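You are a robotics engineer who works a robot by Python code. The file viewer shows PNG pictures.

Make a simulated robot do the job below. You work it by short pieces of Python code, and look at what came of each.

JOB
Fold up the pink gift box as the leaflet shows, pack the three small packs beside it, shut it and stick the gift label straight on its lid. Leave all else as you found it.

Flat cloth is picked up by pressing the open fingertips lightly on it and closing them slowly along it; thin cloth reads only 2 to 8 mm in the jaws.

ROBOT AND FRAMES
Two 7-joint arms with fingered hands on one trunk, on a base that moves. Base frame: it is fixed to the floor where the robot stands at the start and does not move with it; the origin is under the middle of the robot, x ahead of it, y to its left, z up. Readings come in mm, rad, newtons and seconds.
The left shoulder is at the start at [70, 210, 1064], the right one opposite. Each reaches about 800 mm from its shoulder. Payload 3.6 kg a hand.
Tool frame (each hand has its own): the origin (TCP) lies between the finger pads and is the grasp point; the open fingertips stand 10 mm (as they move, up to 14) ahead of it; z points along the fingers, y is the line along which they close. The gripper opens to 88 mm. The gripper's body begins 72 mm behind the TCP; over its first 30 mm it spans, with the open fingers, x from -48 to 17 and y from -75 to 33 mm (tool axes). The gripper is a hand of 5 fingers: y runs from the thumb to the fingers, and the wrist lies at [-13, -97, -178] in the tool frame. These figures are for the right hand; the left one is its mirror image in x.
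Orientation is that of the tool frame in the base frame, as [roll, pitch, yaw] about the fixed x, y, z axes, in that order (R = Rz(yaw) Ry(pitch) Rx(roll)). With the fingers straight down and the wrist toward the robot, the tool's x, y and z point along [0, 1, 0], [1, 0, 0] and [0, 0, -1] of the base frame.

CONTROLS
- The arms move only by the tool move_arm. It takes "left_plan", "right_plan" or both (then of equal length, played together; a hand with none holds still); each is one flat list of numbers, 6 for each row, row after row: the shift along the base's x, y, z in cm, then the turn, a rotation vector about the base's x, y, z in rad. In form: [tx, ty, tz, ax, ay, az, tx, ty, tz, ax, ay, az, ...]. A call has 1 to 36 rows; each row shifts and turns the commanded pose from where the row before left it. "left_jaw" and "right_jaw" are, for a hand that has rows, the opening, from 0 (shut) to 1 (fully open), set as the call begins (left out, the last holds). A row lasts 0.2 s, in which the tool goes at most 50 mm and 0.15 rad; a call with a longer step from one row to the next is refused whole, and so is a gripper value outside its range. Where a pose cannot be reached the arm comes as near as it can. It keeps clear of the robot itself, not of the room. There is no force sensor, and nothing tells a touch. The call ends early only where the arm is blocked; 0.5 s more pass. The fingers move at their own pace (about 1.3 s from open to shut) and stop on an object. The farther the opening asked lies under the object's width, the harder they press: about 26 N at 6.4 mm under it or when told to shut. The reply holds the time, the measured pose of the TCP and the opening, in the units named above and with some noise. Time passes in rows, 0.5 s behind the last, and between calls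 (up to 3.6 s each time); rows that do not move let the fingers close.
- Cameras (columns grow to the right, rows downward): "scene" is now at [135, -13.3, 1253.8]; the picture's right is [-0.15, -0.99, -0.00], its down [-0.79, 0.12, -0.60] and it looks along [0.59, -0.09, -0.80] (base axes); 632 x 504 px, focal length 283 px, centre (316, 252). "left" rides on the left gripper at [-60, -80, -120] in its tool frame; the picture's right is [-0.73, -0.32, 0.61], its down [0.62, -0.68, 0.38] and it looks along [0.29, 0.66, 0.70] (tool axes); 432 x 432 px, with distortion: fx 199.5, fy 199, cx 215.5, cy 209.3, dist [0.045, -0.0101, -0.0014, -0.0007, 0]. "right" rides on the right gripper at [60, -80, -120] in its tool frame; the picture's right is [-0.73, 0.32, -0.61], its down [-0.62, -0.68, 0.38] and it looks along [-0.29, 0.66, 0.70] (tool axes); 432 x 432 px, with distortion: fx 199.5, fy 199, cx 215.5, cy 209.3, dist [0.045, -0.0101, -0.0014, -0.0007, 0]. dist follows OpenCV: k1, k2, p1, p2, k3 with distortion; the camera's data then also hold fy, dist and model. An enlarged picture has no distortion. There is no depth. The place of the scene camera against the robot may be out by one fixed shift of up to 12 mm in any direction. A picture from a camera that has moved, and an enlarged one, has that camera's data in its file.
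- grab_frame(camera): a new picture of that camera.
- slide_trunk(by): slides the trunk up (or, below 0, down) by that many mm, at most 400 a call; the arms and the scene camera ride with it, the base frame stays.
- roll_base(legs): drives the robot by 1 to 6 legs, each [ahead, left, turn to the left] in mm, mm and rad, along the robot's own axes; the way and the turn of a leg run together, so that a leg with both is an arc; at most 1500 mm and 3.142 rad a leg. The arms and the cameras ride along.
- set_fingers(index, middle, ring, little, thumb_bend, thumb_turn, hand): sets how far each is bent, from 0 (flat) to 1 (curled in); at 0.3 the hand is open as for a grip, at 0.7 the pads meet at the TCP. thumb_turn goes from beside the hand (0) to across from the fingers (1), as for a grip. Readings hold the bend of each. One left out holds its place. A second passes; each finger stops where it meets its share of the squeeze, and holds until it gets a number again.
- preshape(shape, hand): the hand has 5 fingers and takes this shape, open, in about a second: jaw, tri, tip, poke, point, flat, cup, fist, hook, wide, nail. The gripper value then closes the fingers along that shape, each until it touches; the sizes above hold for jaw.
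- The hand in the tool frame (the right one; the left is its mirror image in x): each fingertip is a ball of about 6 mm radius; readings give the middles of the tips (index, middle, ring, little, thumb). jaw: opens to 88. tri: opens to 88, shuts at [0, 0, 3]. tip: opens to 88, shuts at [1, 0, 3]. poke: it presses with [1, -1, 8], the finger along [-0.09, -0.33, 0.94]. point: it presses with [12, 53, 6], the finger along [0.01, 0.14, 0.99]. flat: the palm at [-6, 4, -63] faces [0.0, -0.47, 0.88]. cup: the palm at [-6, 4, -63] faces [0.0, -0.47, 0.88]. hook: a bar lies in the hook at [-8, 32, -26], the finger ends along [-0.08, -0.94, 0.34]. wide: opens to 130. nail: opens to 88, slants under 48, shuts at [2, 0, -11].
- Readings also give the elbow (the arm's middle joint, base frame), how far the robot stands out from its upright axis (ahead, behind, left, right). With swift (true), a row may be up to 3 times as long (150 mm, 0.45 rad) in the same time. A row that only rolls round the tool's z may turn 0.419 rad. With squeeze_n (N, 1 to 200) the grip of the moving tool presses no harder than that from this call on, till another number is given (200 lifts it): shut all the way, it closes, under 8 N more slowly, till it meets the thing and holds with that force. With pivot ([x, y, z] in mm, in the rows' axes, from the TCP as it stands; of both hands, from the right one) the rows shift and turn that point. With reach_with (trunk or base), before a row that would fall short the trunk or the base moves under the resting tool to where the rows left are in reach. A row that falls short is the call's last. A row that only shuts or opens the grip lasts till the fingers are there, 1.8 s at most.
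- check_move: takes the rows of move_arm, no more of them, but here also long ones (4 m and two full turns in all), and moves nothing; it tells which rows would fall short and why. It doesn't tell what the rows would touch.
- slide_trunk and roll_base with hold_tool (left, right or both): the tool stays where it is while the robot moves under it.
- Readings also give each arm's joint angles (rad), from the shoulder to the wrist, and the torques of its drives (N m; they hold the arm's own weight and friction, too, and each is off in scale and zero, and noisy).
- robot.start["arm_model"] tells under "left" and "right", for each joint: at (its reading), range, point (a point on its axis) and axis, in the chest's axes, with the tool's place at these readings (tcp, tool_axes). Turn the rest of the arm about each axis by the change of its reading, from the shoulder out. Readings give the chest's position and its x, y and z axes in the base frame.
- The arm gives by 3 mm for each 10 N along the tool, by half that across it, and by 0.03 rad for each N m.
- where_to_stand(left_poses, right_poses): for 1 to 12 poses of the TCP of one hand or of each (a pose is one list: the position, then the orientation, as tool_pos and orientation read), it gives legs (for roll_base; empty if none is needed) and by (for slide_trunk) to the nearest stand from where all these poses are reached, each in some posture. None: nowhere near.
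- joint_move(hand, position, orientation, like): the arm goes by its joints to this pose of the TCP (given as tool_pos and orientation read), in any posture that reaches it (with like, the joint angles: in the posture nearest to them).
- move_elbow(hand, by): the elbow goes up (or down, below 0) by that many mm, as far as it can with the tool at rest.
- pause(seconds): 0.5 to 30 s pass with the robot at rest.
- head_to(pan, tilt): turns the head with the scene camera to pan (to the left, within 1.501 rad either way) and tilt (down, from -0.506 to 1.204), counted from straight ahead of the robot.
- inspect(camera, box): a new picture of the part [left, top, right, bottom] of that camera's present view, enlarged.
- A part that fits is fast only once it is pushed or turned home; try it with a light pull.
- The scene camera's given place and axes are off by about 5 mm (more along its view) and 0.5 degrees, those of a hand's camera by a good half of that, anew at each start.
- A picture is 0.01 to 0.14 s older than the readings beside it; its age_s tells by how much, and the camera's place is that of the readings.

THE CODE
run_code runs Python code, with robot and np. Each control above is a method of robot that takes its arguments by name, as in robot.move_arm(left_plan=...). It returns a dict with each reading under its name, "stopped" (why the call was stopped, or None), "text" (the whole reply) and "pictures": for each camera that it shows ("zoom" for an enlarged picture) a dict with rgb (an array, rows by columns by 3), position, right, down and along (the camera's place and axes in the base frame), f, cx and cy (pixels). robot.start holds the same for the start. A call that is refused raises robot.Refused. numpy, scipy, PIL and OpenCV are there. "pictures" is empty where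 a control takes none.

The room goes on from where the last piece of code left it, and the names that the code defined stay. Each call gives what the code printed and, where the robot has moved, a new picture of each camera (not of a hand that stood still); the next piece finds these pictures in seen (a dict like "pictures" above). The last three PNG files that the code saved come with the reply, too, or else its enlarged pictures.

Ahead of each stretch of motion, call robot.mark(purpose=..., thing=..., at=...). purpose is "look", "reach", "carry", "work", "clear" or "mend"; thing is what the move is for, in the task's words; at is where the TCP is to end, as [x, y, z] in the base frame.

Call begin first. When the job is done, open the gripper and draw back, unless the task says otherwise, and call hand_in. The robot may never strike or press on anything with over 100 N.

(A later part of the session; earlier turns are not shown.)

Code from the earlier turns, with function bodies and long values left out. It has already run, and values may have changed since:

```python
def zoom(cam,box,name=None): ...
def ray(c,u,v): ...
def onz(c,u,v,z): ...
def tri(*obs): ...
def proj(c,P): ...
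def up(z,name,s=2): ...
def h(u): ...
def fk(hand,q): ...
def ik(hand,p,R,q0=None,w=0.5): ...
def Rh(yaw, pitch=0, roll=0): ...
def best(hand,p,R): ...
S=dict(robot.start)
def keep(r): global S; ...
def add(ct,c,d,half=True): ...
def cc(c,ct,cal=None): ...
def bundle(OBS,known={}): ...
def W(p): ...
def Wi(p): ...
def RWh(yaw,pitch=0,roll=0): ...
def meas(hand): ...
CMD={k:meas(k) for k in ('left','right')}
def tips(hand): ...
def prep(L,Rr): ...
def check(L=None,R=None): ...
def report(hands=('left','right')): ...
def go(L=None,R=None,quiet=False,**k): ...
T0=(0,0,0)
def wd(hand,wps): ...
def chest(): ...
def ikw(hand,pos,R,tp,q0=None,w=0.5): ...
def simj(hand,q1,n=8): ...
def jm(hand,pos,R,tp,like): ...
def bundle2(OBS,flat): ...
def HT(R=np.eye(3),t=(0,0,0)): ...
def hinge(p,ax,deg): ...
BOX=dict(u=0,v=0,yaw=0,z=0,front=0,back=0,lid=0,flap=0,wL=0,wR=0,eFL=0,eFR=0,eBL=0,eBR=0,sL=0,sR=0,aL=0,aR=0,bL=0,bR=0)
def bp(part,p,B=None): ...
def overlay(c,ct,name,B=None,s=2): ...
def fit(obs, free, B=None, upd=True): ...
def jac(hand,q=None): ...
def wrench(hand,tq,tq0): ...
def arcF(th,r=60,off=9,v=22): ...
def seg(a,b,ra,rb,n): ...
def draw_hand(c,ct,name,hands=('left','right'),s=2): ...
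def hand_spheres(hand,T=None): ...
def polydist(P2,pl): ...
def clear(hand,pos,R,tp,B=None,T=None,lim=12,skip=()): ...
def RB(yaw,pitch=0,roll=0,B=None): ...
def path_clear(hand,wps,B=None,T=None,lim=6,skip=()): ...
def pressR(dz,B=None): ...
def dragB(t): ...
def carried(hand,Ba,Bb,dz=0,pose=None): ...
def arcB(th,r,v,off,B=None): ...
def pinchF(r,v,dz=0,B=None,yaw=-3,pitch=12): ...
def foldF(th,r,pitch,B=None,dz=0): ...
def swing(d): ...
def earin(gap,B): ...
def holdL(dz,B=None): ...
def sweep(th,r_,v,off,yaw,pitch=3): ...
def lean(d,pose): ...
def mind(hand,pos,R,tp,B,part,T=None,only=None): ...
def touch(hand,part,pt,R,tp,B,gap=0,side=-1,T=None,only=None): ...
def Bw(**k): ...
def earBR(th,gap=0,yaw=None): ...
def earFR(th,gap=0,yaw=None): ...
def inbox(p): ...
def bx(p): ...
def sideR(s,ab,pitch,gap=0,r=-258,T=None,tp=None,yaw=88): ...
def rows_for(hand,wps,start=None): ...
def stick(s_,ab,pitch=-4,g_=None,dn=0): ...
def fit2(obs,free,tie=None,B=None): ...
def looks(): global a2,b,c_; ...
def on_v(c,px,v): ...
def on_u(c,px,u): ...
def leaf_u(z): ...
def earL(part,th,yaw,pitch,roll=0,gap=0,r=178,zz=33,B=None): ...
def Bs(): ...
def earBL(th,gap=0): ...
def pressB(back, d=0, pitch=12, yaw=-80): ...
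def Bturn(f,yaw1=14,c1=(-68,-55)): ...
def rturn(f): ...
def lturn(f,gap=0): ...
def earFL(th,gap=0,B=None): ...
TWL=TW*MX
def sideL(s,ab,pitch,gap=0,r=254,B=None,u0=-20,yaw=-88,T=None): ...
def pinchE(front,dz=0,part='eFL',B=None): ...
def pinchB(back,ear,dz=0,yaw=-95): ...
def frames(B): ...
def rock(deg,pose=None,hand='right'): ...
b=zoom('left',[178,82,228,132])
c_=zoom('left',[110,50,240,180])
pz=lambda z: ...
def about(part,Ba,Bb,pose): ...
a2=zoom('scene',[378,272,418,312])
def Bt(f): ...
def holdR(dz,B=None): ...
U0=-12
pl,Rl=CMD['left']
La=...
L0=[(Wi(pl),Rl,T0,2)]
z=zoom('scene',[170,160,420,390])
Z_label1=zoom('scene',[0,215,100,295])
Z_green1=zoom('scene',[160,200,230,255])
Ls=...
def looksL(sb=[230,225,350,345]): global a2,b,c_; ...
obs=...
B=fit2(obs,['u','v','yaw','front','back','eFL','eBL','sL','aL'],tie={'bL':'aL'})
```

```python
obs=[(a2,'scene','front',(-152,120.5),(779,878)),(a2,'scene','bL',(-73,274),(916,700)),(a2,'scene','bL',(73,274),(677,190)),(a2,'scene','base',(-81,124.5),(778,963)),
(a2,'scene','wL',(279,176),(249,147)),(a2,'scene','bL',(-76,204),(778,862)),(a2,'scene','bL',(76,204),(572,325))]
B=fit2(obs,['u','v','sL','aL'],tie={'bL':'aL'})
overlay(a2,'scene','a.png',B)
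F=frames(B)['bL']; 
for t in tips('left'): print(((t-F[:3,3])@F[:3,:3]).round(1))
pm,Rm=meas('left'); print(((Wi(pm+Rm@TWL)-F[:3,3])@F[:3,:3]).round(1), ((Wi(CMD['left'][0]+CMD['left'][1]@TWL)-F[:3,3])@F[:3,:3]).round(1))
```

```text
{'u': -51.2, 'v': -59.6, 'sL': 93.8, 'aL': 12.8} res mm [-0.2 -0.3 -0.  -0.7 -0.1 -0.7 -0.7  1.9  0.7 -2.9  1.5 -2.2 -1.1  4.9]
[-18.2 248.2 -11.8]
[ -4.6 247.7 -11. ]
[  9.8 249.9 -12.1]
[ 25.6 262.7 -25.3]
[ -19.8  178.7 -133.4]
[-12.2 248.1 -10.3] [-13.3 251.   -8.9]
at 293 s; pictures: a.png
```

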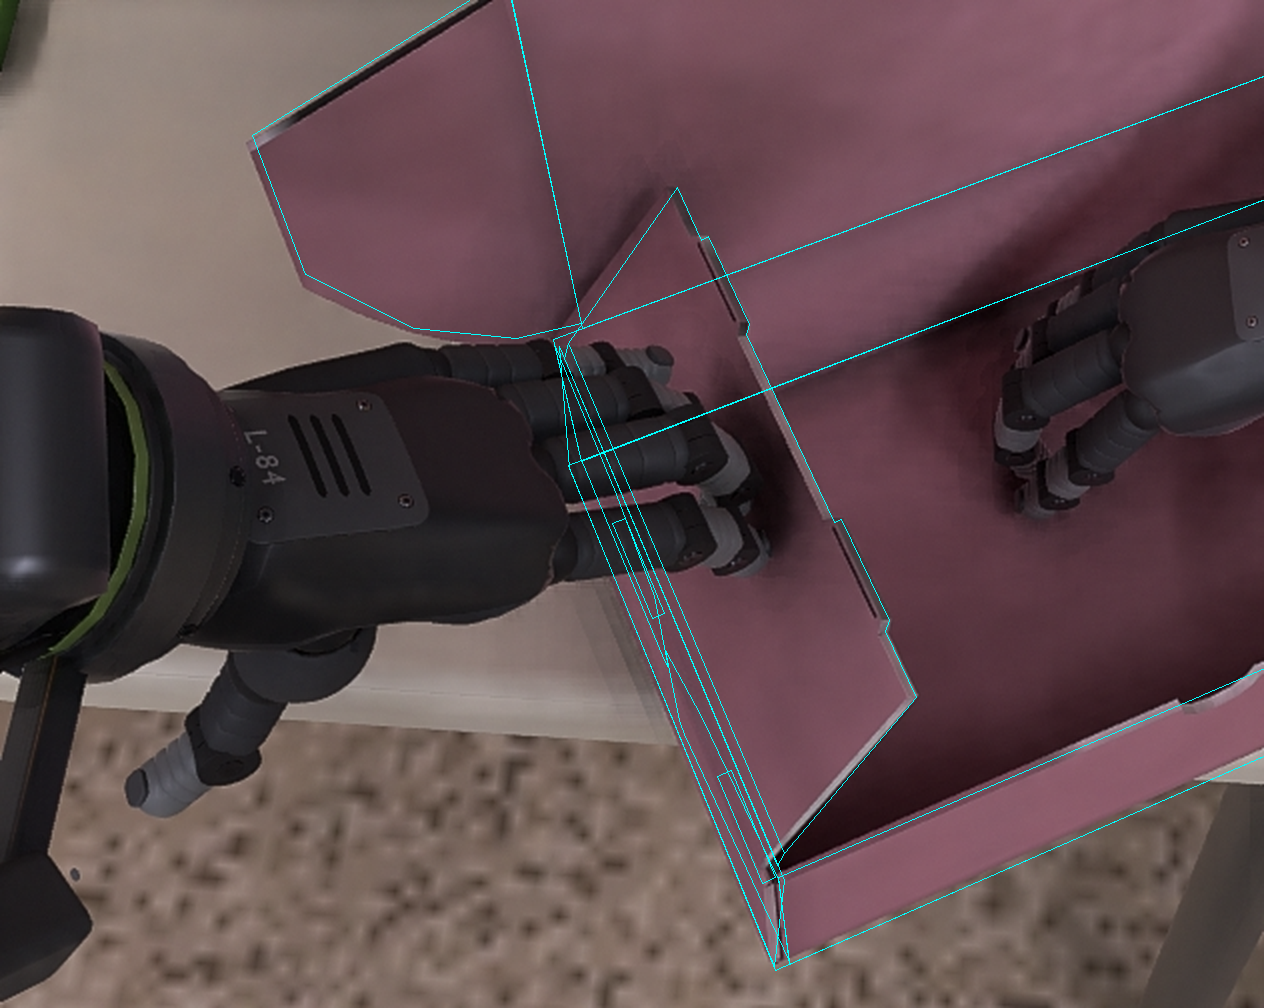

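```python
BOX.update(u=-51.5,v=-59.5)
def stickL(s_,ab,pitch,r_,dn=-8.5,u0=-12.5):
    return (bp('bL',(u0,r_,dn),Bw(sL=s_,aL=ab/2,bL=ab/2)),RB(-88,pitch),TWL)
pl_=[(90.5,46,0,249),(90,60,-1,247.5),(90,75,-2,246),(90,90,-3,244.5),(90,102,-4,243.5)]
Ls=[(*stickL(*x),1) for x in pl_]
print(inbox(Wi(CMD['left'][0]+CMD['left'][1]@TWL)),[inbox(w[0]).round(1) for w in Ls]); print(wd('left',Ls))
for w,x in zip(Ls,pl_): print(clear('left',*w[:3],Bw(sL=x[0],aL=x[1]/2,bL=x[1]/2),lim=8))
robot.mark(purpose='work',thing='roll over the left side wall of the gift box',at=(W(Ls[-1][0])-Ls[-1][1]@TWL).tolist())
r=go(Ls,None)
BOX.update(sL=90,aL=51,bL=51)
print([inbox(t).round(1) for t in tips('left')])
looksL()
```

```text
[-13.  102.1 124.4] [array([-12.5,  94.3, 116.1]), array([-12.5,  87.6, 107.7]), array([-12.5,  81.9,  97.1]), array([-12.5,  79.1,  85.9]), array([-12.5,  78.7,  77. ])]
[286. 294. 302. 310. 316.]
{'bL:f1': 0.2, 'bL:f2': 1.8, 'bL:f0': 1.2}
{'bL:f1': 0.1, 'bL:f2': 2.0, 'bL:f0': 1.1}
{'bL:f1': -0.1, 'bL:f2': 2.2, 'bL:f0': 0.9}
{'bL:f1': -0.3, 'bL:f2': 2.2, 'bL:f0': 0.6}
{'bL:f1': -0.4, 'bL:f2': 2.1, 'bL:f0': 0.3}
left tcp [-127.5   70.9  832.8] err [-0.9  0.  -0.6] rot [-0.3 -0.1  0.5] w 130.0 elbow [-215.5  428.6 1086.4]
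   tips [[-100.9, 5.6, 841.0], [-86.4, 8.5, 840.5], [-75.0, 17.1, 842.3], [-62.1, 27.1, 860.2], [-158.1, 134.1, 849.4]]
   q [0.976, 0.885, -1.665, 2.243, 0.688, -0.848, 0.426] tq [8.71, 4.62, 2.28, 2.39, 0.09, -0.08, 0.01] bend [0.13, 0.14, 0.12, 0.0, 0.0, 1.0]
[array([-19.1,  79.5,  78. ]), array([-4.6, 76.3, 77.5]), array([ 9.2, 79.6, 79.3]), array([25.1, 83.6, 97.2]), array([-19.8, 220.1,  86.4])]
at 295 s; pictures: scene, right, left, a.png, b.png, c.png
```

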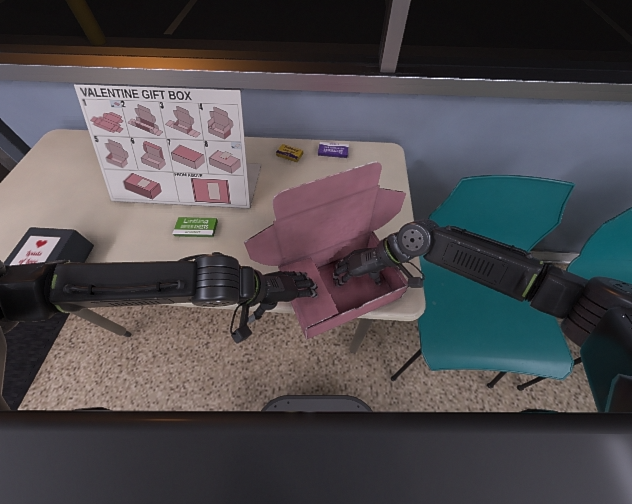

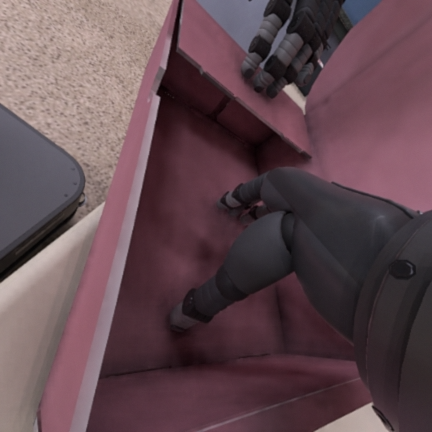

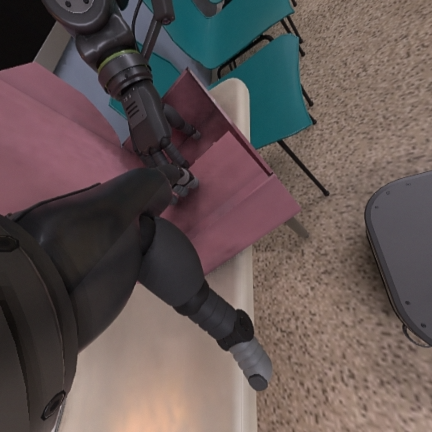

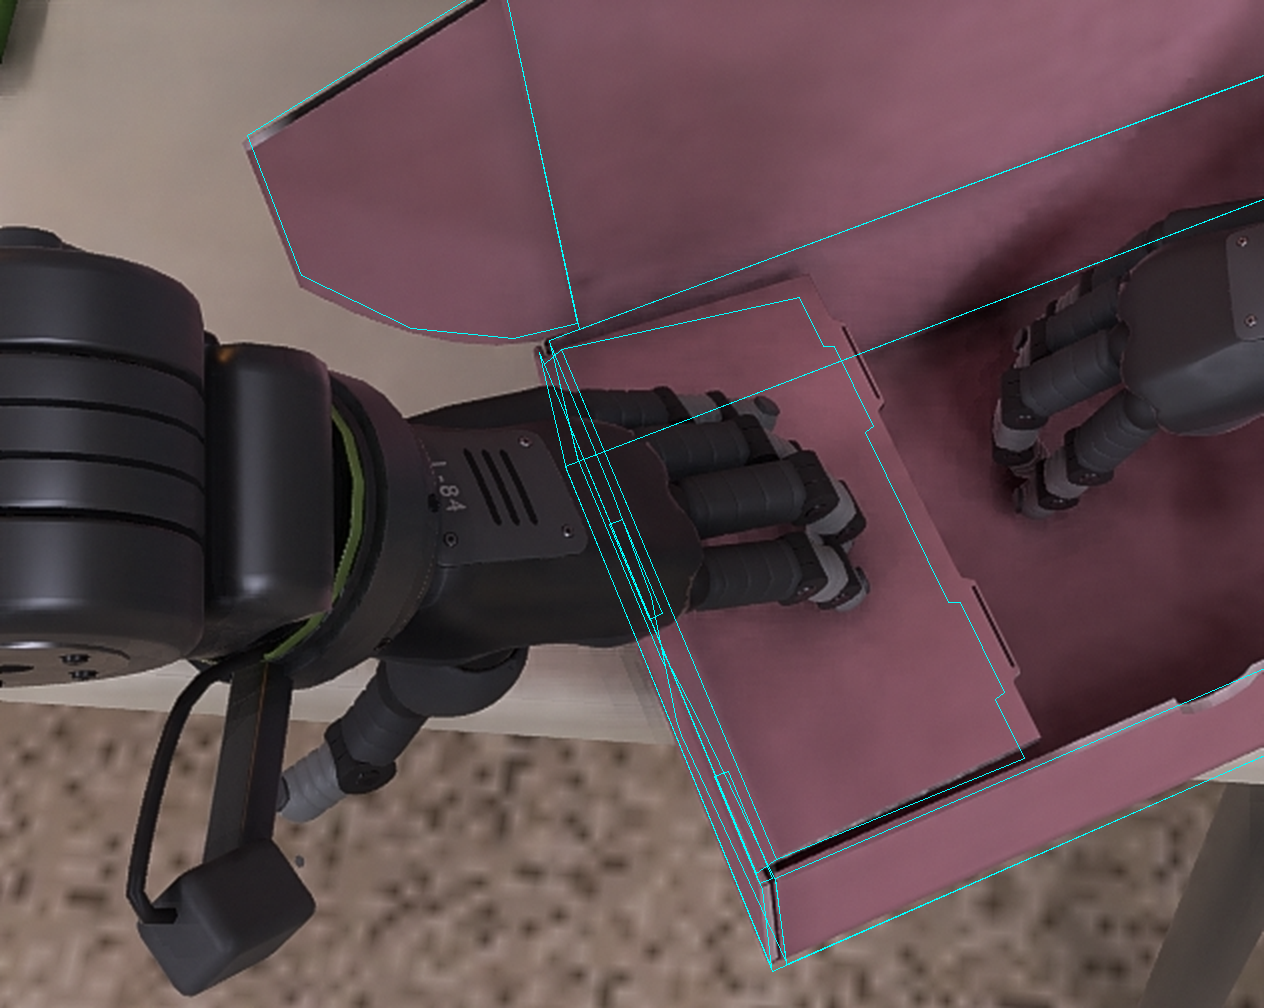

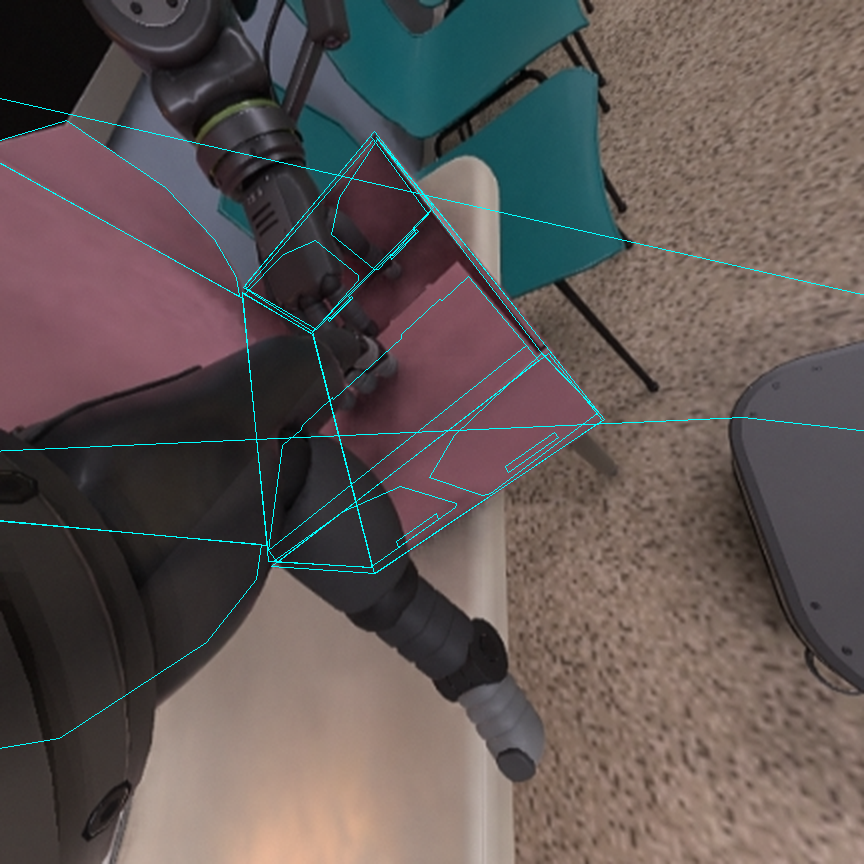

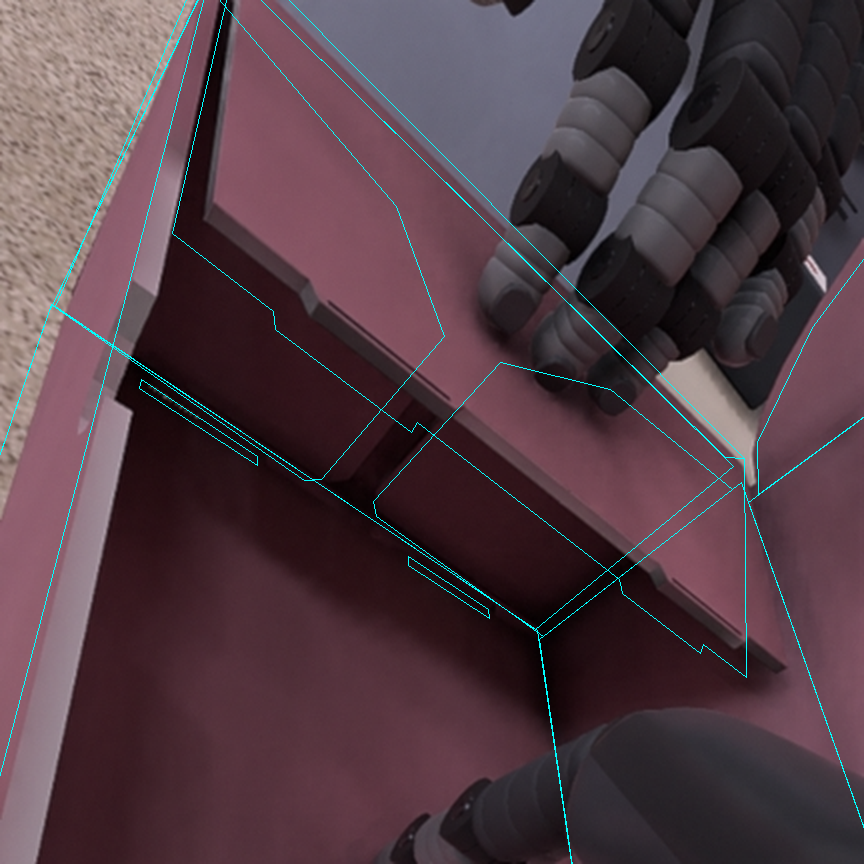

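```python
print(inbox(Wi(CMD['left'][0])))
Ls=[(bx((-11,147,60)),RB(-89,-4),T0,1),(bx((-11,142,51)),RB(-89,-4),T0,1),(bx((-11,136,45)),RB(-90,-3),T0,2)]
robot.mark(purpose='work',thing='roll over the left side wall of the gift box',at=W(Ls[-1][0]).tolist())
r=go(Ls,None,left_jaw=0.62)
BOX.update(sL=90,aL=68,bL=68)
print([inbox(t).round(1) for t in tips('left')])
looksL()
```

```text
[-16.4 149.5  70.4]
left tcp [-116.1   61.1  807.5] err [ 0.1  0.5 -0.5] rot [-0.4  0.   0.6] w 95.6 elbow [-210.2  417.7 1073.4]
   tips [[-98.0, 8.9, 806.4], [-83.4, 12.9, 805.0], [-72.3, 19.5, 807.6], [-63.4, 31.6, 820.8], [-134.8, 103.9, 807.5]]
   q [0.949, 0.831, -1.681, 2.131, 0.693, -0.764, 0.363] tq [8.44, 3.58, 2.27, 2.18, 0.08, -0.11, 0.01] bend [0.27, 0.26, 0.25, 0.31, 0.33, 0.98]
[array([-15.1,  81.3,  43.4]), array([-0.1, 79.1, 42. ]), array([12.7, 80.7, 44.6]), array([25.7, 88.2, 57.8]), array([-10.6, 183.1,  44.5])]
at 298 s; pictures: scene, left, a.png, b.png, c.png
```

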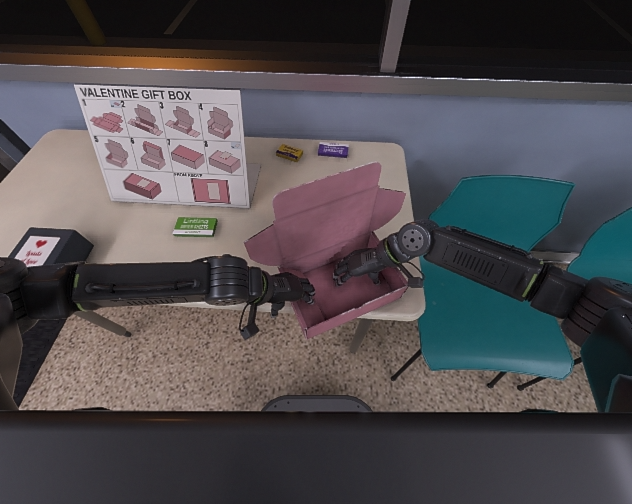

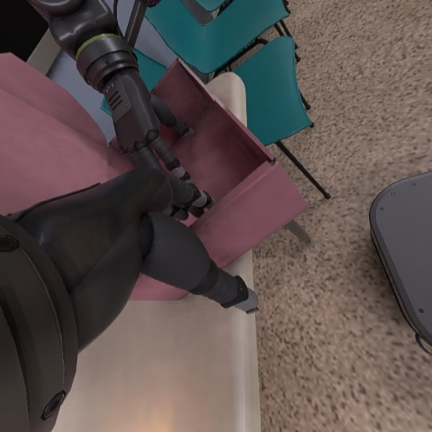

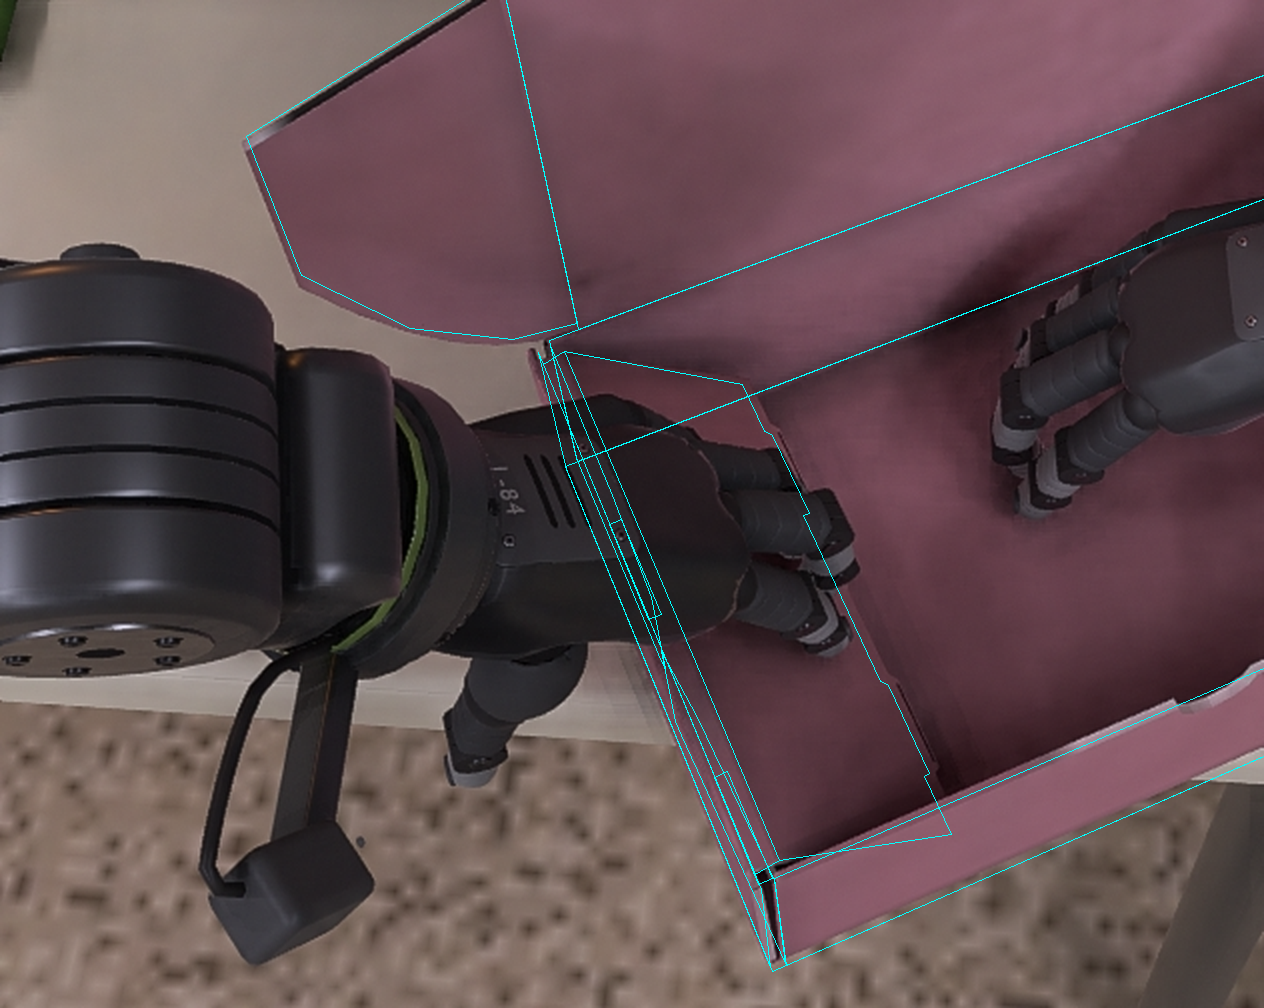

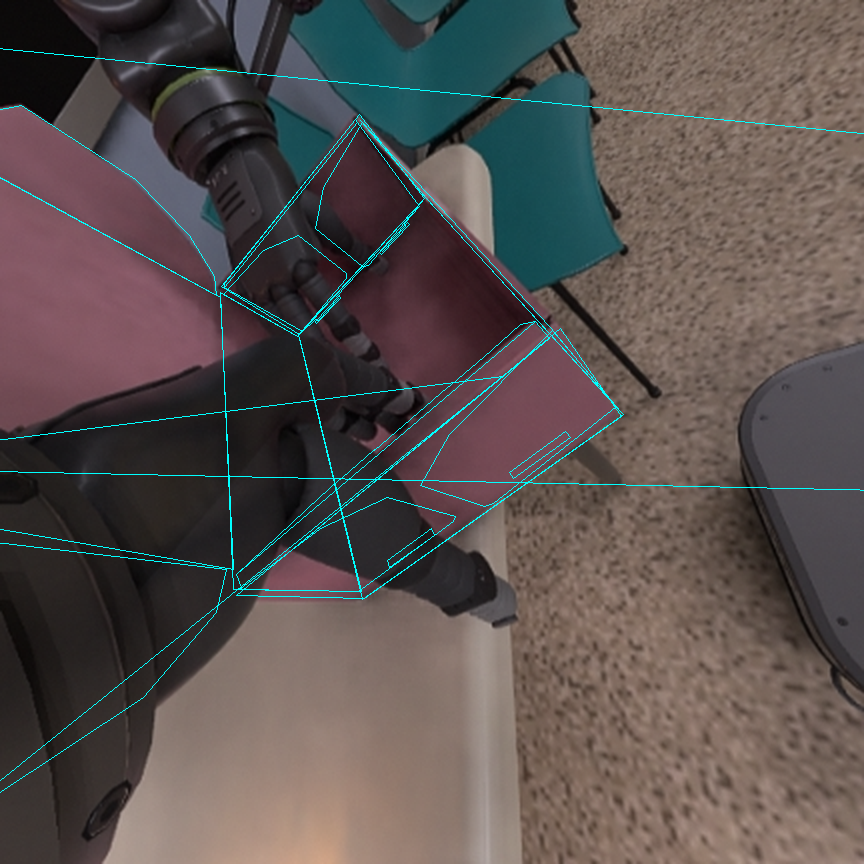

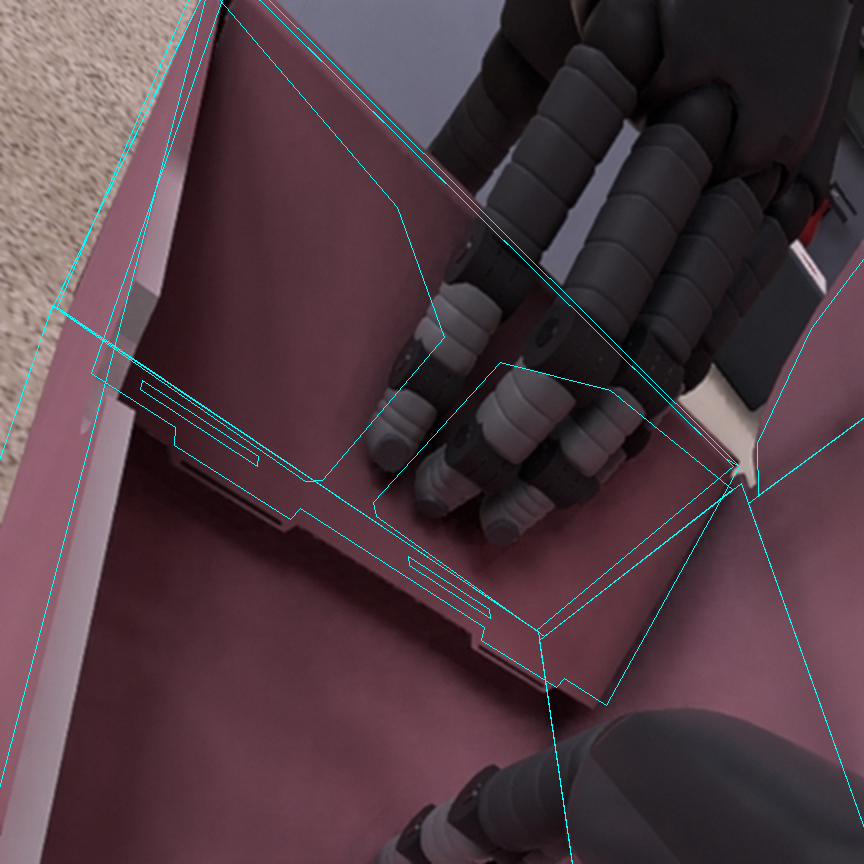

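```python
Ls=[(bx((-11,131,40)),RB(-90,-3),T0,1),(bx((-11,126,36)),RB(-90,-3),T0,2)]
robot.mark(purpose='work',thing='roll over the left side wall and lock its tabs',at=W(Ls[-1][0]).tolist())
r=go(Ls,None,left_jaw=0.38)
print([inbox(t).round(1) for t in tips('left')])
tp_=np.array([inbox(t) for t in tips('left')])
if tp_[:3,1].min()>70:
    r=keep(robot.set_fingers(index=0.74,middle=0.74,ring=0.74,little=0.74,thumb_bend=0.74,hand='left')); report(('left',))
    print([inbox(t).round(1) for t in tips('left')])
BOX.update(sL=90,aL=90,bL=90)
looksL()
```

```text
left tcp [-113.    52.8  797.8] err [-0.8  1.4 -1.2] rot [-0.3  0.1  0.7] w 75.1 elbow [-205.3  409.9 1066.4]
   tips [[-100.1, 10.8, 792.2], [-85.3, 14.1, 792.8], [-69.1, 11.3, 797.8], [-62.4, 27.5, 808.5], [-128.3, 84.5, 796.4]]
   q [0.934, 0.791, -1.679, 2.089, 0.679, -0.763, 0.368] tq [7.75, 3.04, 2.17, 2.61, 0.04, -0.01, -0.02] bend [0.35, 0.33, 0.25, 0.38, 0.36, 0.98]
[array([-16.3,  83.9,  29.2]), array([-1.4, 80.9, 29.8]), array([12.3, 71.9, 34.8]), array([25. , 84. , 45.5]), array([-12.5, 162.7,  33.4])]
left tcp [-113.8   50.2  798. ] err [-1.6 -1.2 -1. ] rot [-0.2  0.2 -0.3] w 15.8 elbow [-202.5  407.7 1065.2]
   tips [[-111.2, 27.9, 792.2], [-95.8, 33.3, 790.4], [-84.3, 43.0, 796.6], [-71.3, 51.9, 804.5], [-120.2, 57.7, 795.4]]
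   q [0.942, 0.784, -1.686, 2.082, 0.695, -0.759, 0.353] tq [8.82, 5.95, 2.07, 2.34, 0.3, -0.79, 0.25] bend [0.54, 0.53, 0.59, 0.61, 0.7, 1.0]
[array([-19.6, 104. ,  29.2]), array([ -3.3, 102.8,  27.4]), array([ 11.1, 107. ,  33.6]), array([ 26.6, 110. ,  41.5]), array([-15.8, 134.9,  32.4])]
at 301 s; pictures: scene, left, a.png, b.png, c.png
```

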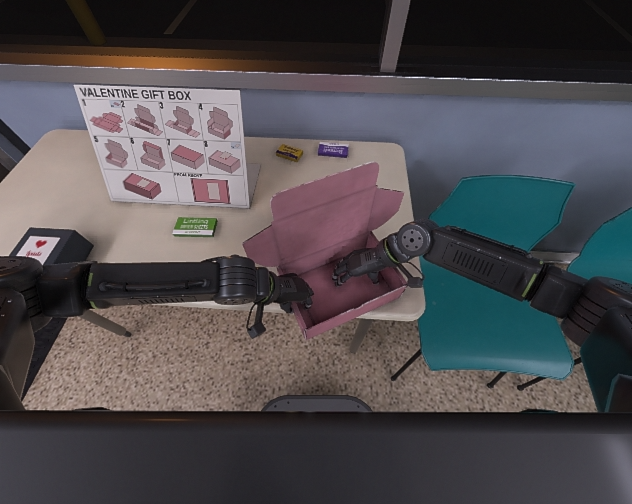

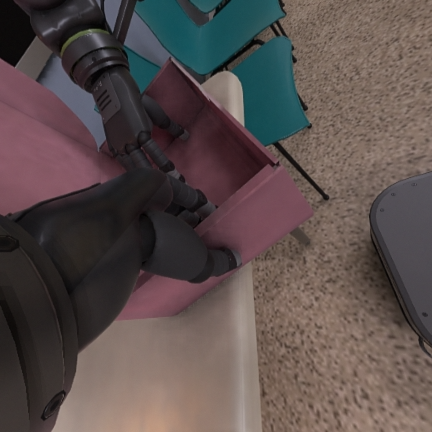

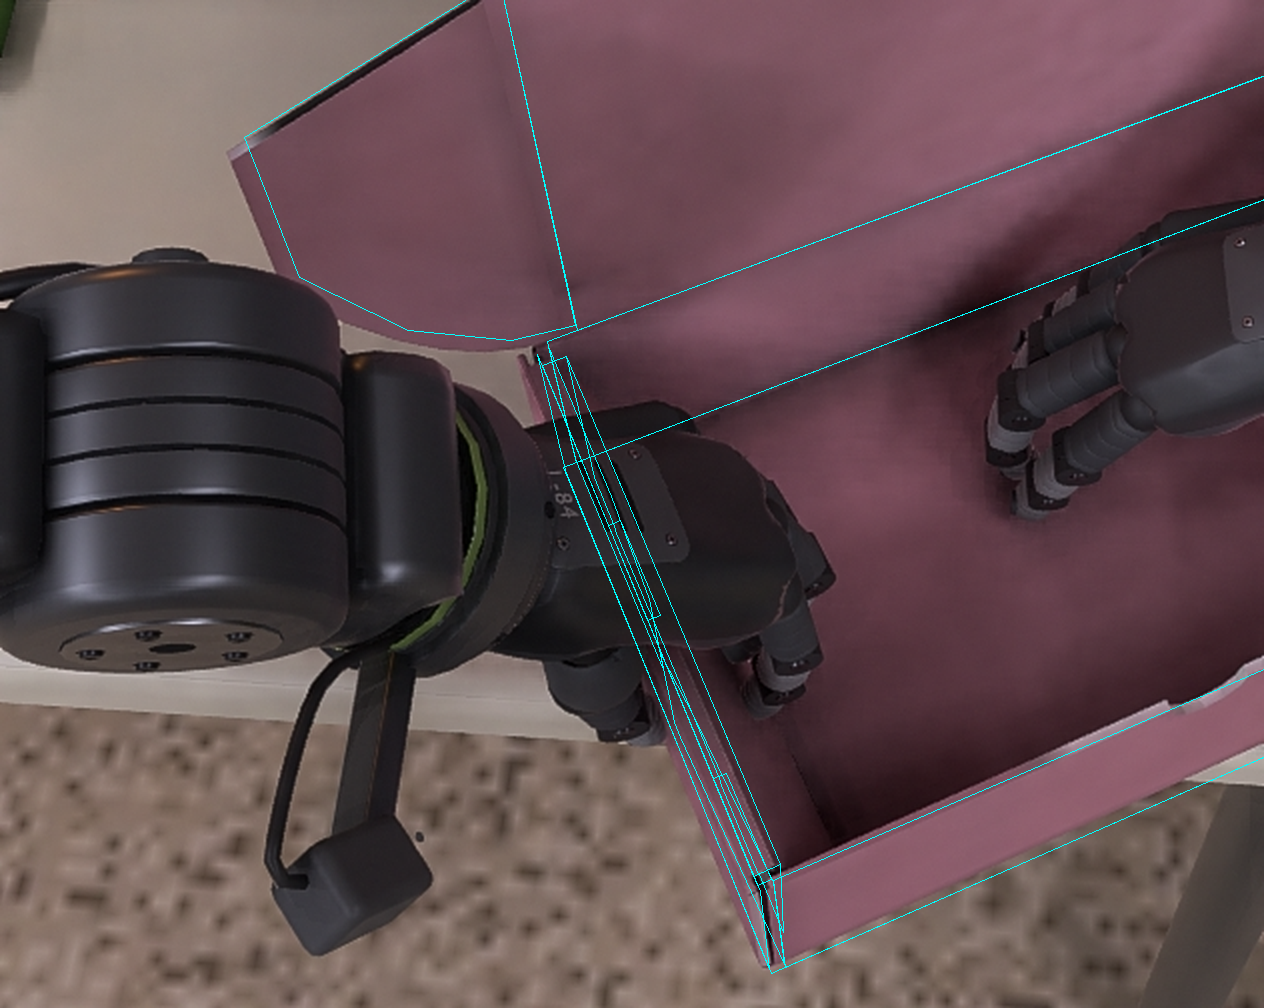

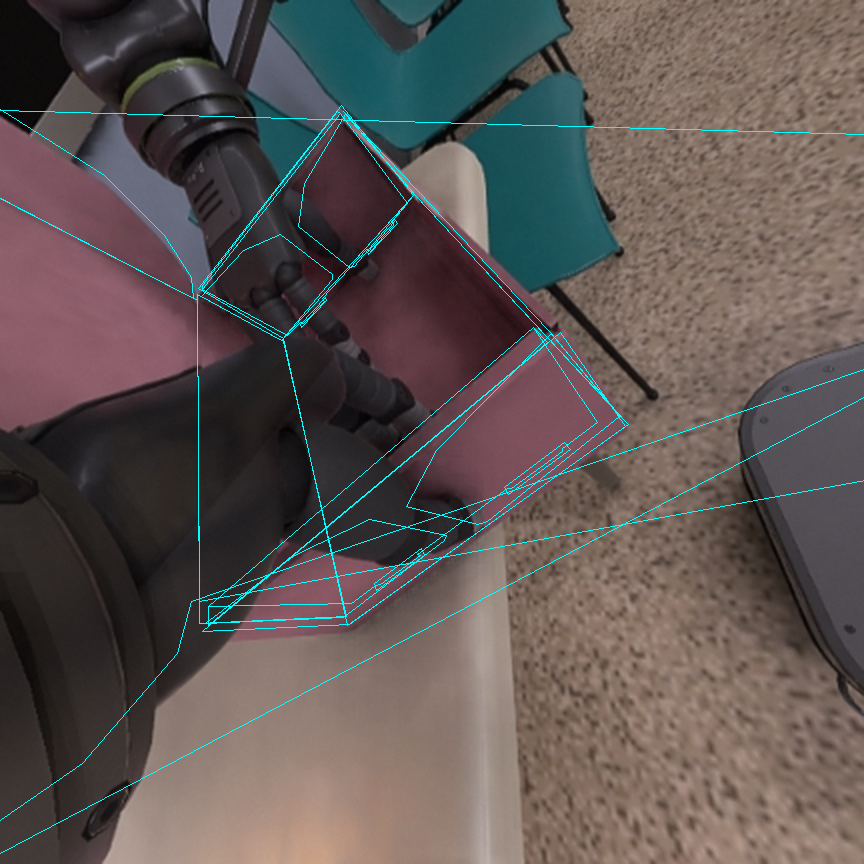

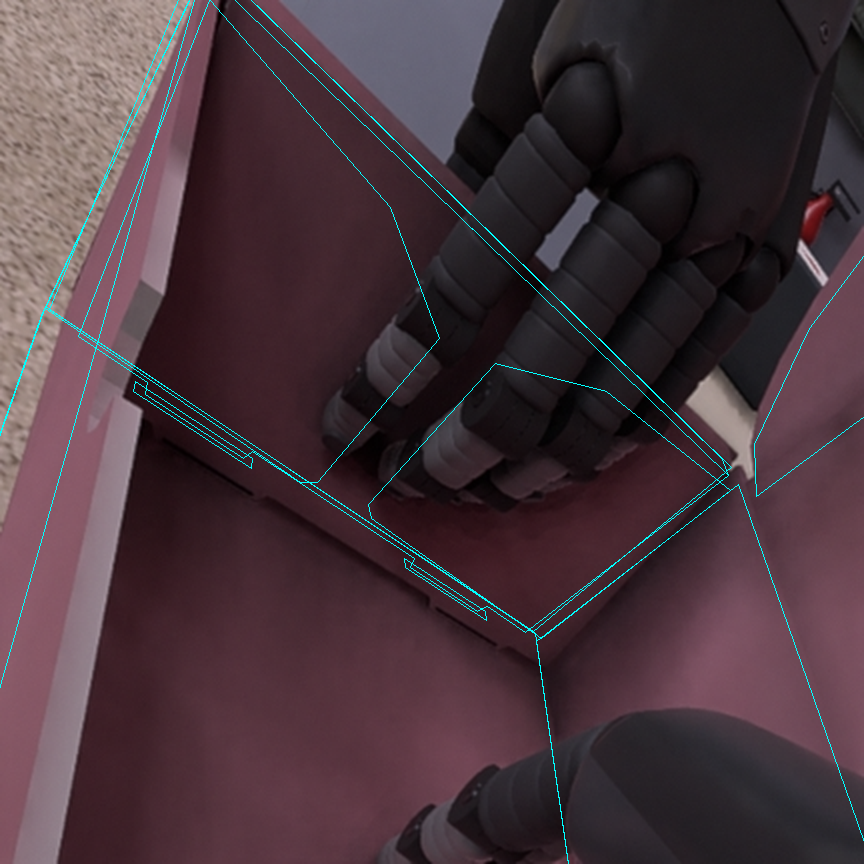

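```python
Ls=[(bx((-11,123,40)),RB(-90,-3),T0,2)]
r=go(Ls,None)
print([inbox(t).round(1) for t in tips('left')])
r=keep(robot.set_fingers(index=0.76,middle=0.76,ring=0.76,little=0.76,thumb_bend=0.78,hand='left')); report(('left','right'))
print([inbox(t).round(1) for t in tips('left')])
def looksL(sb=[260,250,340,345]):
    global a2,b,c_
    a2=zoom('scene',sb); up(a2,'a.png')
    b=zoom('left',[200,110,330,240]); up(b,'b.png')
    c_=zoom('right',[140,20,320,200]); up(c_,'c.png')
looksL()
```

```text
left tcp [-113.5   51.6  799. ] err [-2.5  2.9 -4. ] rot [-0.   0.4  0. ] w 14.7 elbow [-200.   407.4 1066.4]
   tips [[-112.2, 32.4, 793.2], [-96.0, 38.2, 791.5], [-84.9, 47.1, 798.9], [-71.4, 55.9, 806.9], [-119.3, 62.4, 795.9]]
   q [0.944, 0.778, -1.684, 2.084, 0.698, -0.768, 0.356] tq [12.35, 4.05, 5.91, 4.25, -0.21, 0.63, 0.23] bend [0.57, 0.56, 0.62, 0.63, 0.68, 1.0]
[array([-18.7, 108.6,  30.2]), array([ -1.5, 107.3,  28.5]), array([ 12.2, 111. ,  35.9]), array([ 28.1, 113.7,  43.9]), array([-13.1, 138.9,  32.9])]
left tcp [-112.4   50.8  799.6] err [-1.4  2.  -3.4] rot [-0.4  0.   0. ] w 12.1 elbow [-200.   407.4 1066.4]
   tips [[-113.6, 35.8, 794.3], [-98.3, 41.9, 792.0], [-87.5, 49.4, 801.0], [-74.3, 58.0, 808.9], [-118.6, 62.5, 795.6]]
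   q [0.942, 0.78, -1.679, 2.086, 0.695, -0.766, 0.36] tq [10.6, 4.53, 4.52, 3.71, -0.02, 0.24, 0.15] bend [0.6, 0.61, 0.68, 0.69, 0.69, 1.0]
right tcp [-35.5 -97.1 769.3] err [0.7 2.6 4.5] rot [ 1.1  0.3 -0.1] w 88.1 elbow [-215.9 -394.6 1036.4]
   tips [[-41.1, -47.8, 768.6], [-26.7, -44.7, 768.1], [-13.3, -47.5, 769.9], [0.6, -49.2, 785.9], [-34.5, -144.5, 766.7]]
   q [0.757, 0.745, -1.293, 1.625, 1.527, -0.855, -0.974] tq [3.04, 6.33, -0.33, -2.32, -1.54, -0.91, -0.17] bend [0.32, 0.28, 0.3, 0.3, 0.09, 0.98]
[array([-18.6, 112.3,  31.3]), array([ -2.1, 111.7,  29. ]), array([ 10.8, 114.2,  38. ]), array([ 26.3, 116.8,  45.9]), array([-12.5, 138.7,  32.6])]
at 303 s; pictures: scene, left, a.png, b.png, c.png
```

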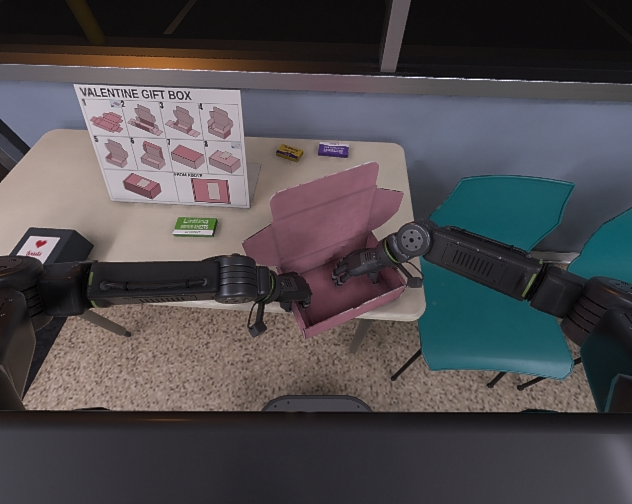

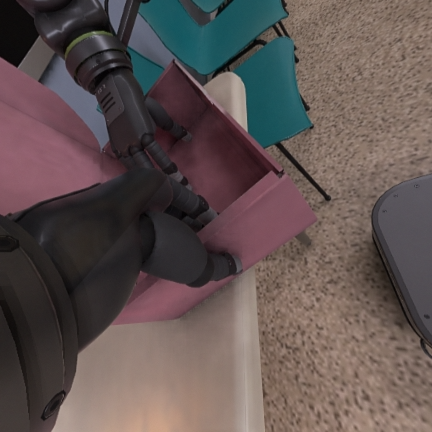

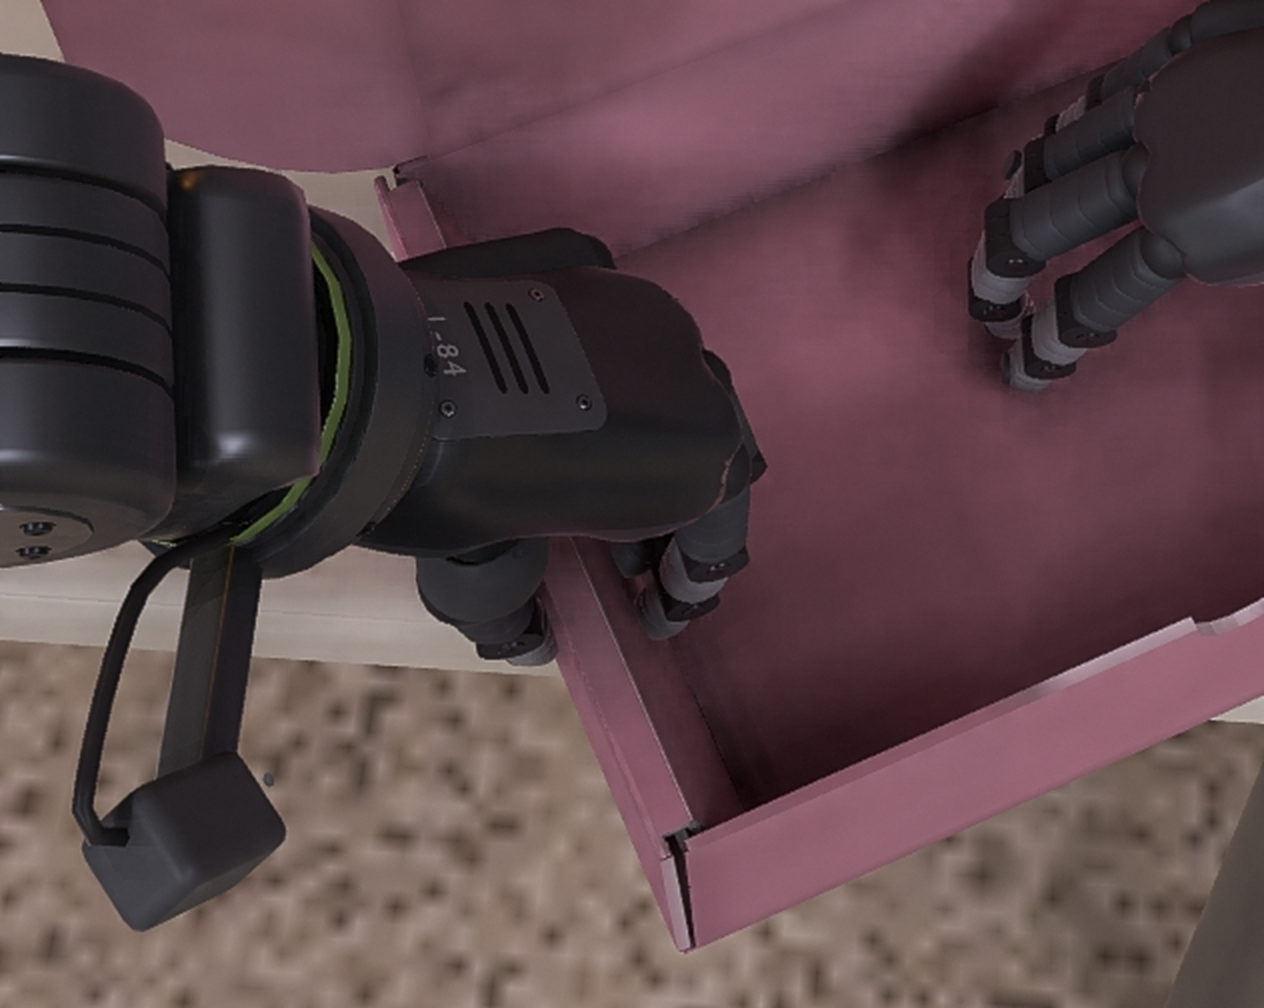

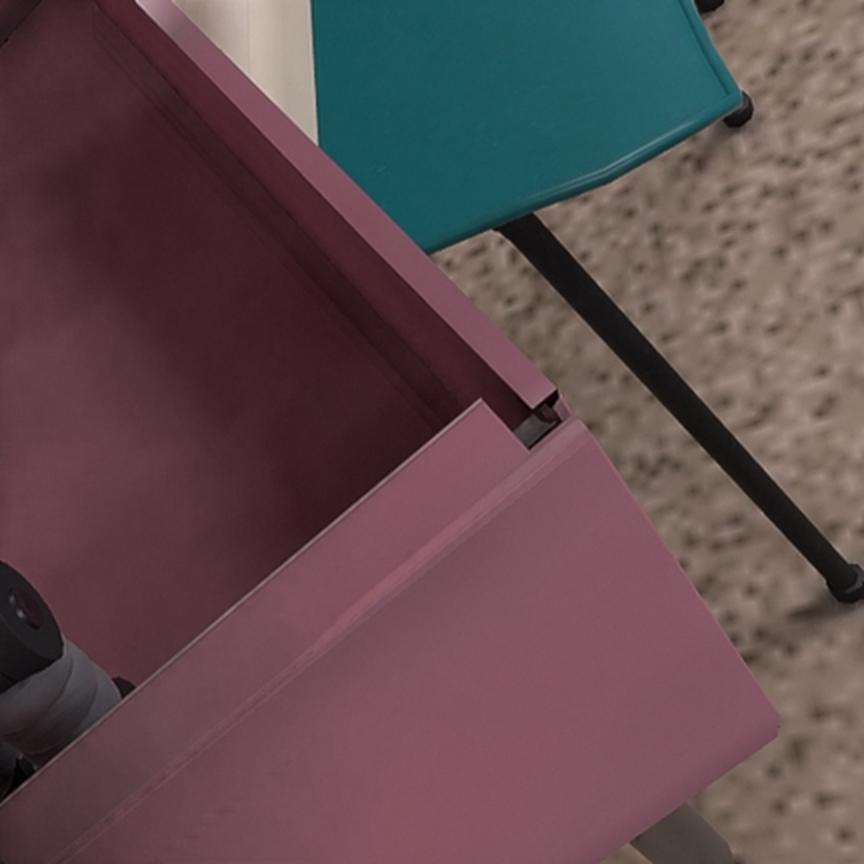

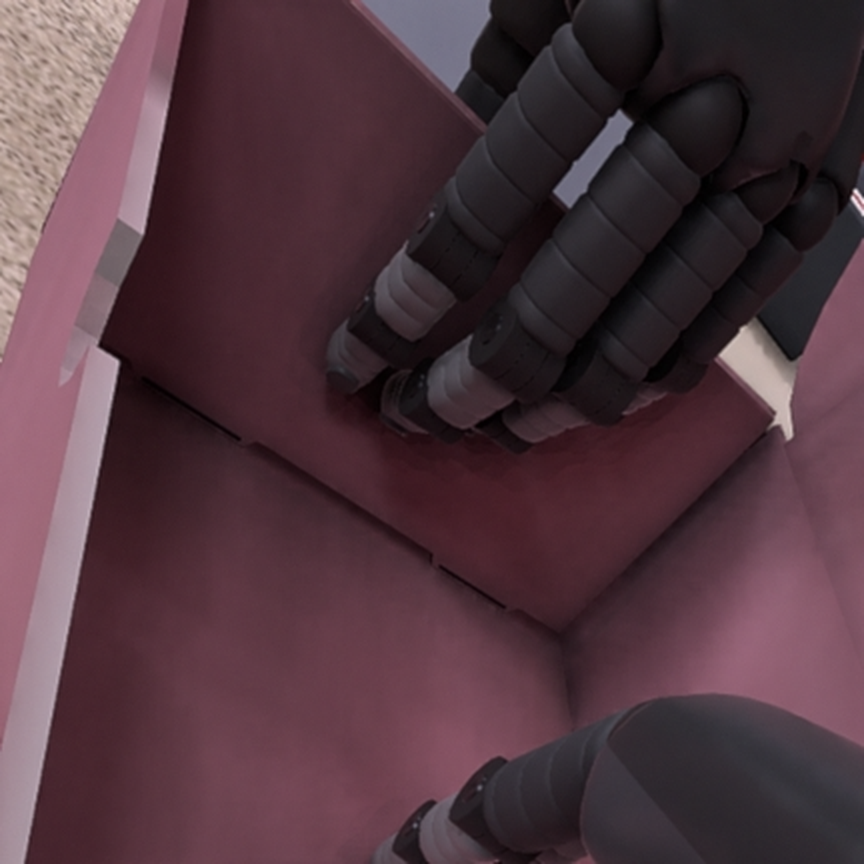

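```python
print(r['text'][:2500])
Z_packs=zoom('scene',[265,122,365,182]); up(Z_packs,'a.png')
up(Z_green1,'b.png')
```

```text
t: 302.7
left_tool_pos: [469.1, -412.9, 799.6]
left_orientation: [-3.095, 0.003, 0.616]
left_grip_width: 12.1
left_shape: fingers
left_bend: [0.6, 0.61, 0.68, 0.69, 0.69, 1.0]
left_fingertips: [[-7.1, 13.4, 4.7], [9.4, 14.1, 6.9], [22.2, 11.1, -2.0], [37.7, 8.2, -9.8], [-1.0, -13.1, 4.6]]
left_joint angles: [0.942, 0.78, -1.679, 2.086, 0.695, -0.766, 0.36]
left_joint torques: [10.6, 4.53, 4.52, 3.71, -0.02, 0.24, 0.15]
left_elbow: [311.6, -81.2, 1066.4]
right_tool_pos: [574.1, -542.3, 769.3]
right_orientation: [3.122, -0.005, -2.932]
right_grip_width: 88.1
right_shape: wide
right_bend: [0.32, 0.28, 0.3, 0.3, 0.09, 0.98]
right_fingertips: [[5.2, 49.3, 1.7], [-9.2, 52.3, 2.2], [-22.6, 49.5, 0.3], [-36.4, 48.0, -15.8], [-0.7, -47.4, 1.7]]
right_joint angles: [0.757, 0.745, -1.293, 1.625, 1.527, -0.855, -0.974]
right_joint torques: [3.04, 6.33, -0.33, -2.32, -1.54, -0.91, -0.17]
right_elbow: [457.2, -870.0, 1036.4]
trunk travel left (down, up): [-745.0, 195.0]
robot x, y, heading: [136.6, -531.5, 0.207]
stands out: [495.0, 267.0, 470.0, 471.0]
chest position: [138.4, -530.9, 1209.2]
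chest axes: [[0.9792, 0.2029, -0.0008], [-0.2029, 0.9792, 0.0], [0.0008, 0.0002, 1.0]]
head pan, tilt: [-0.002, 1.018]
at 303 s; pictures: a.png, b.png
```

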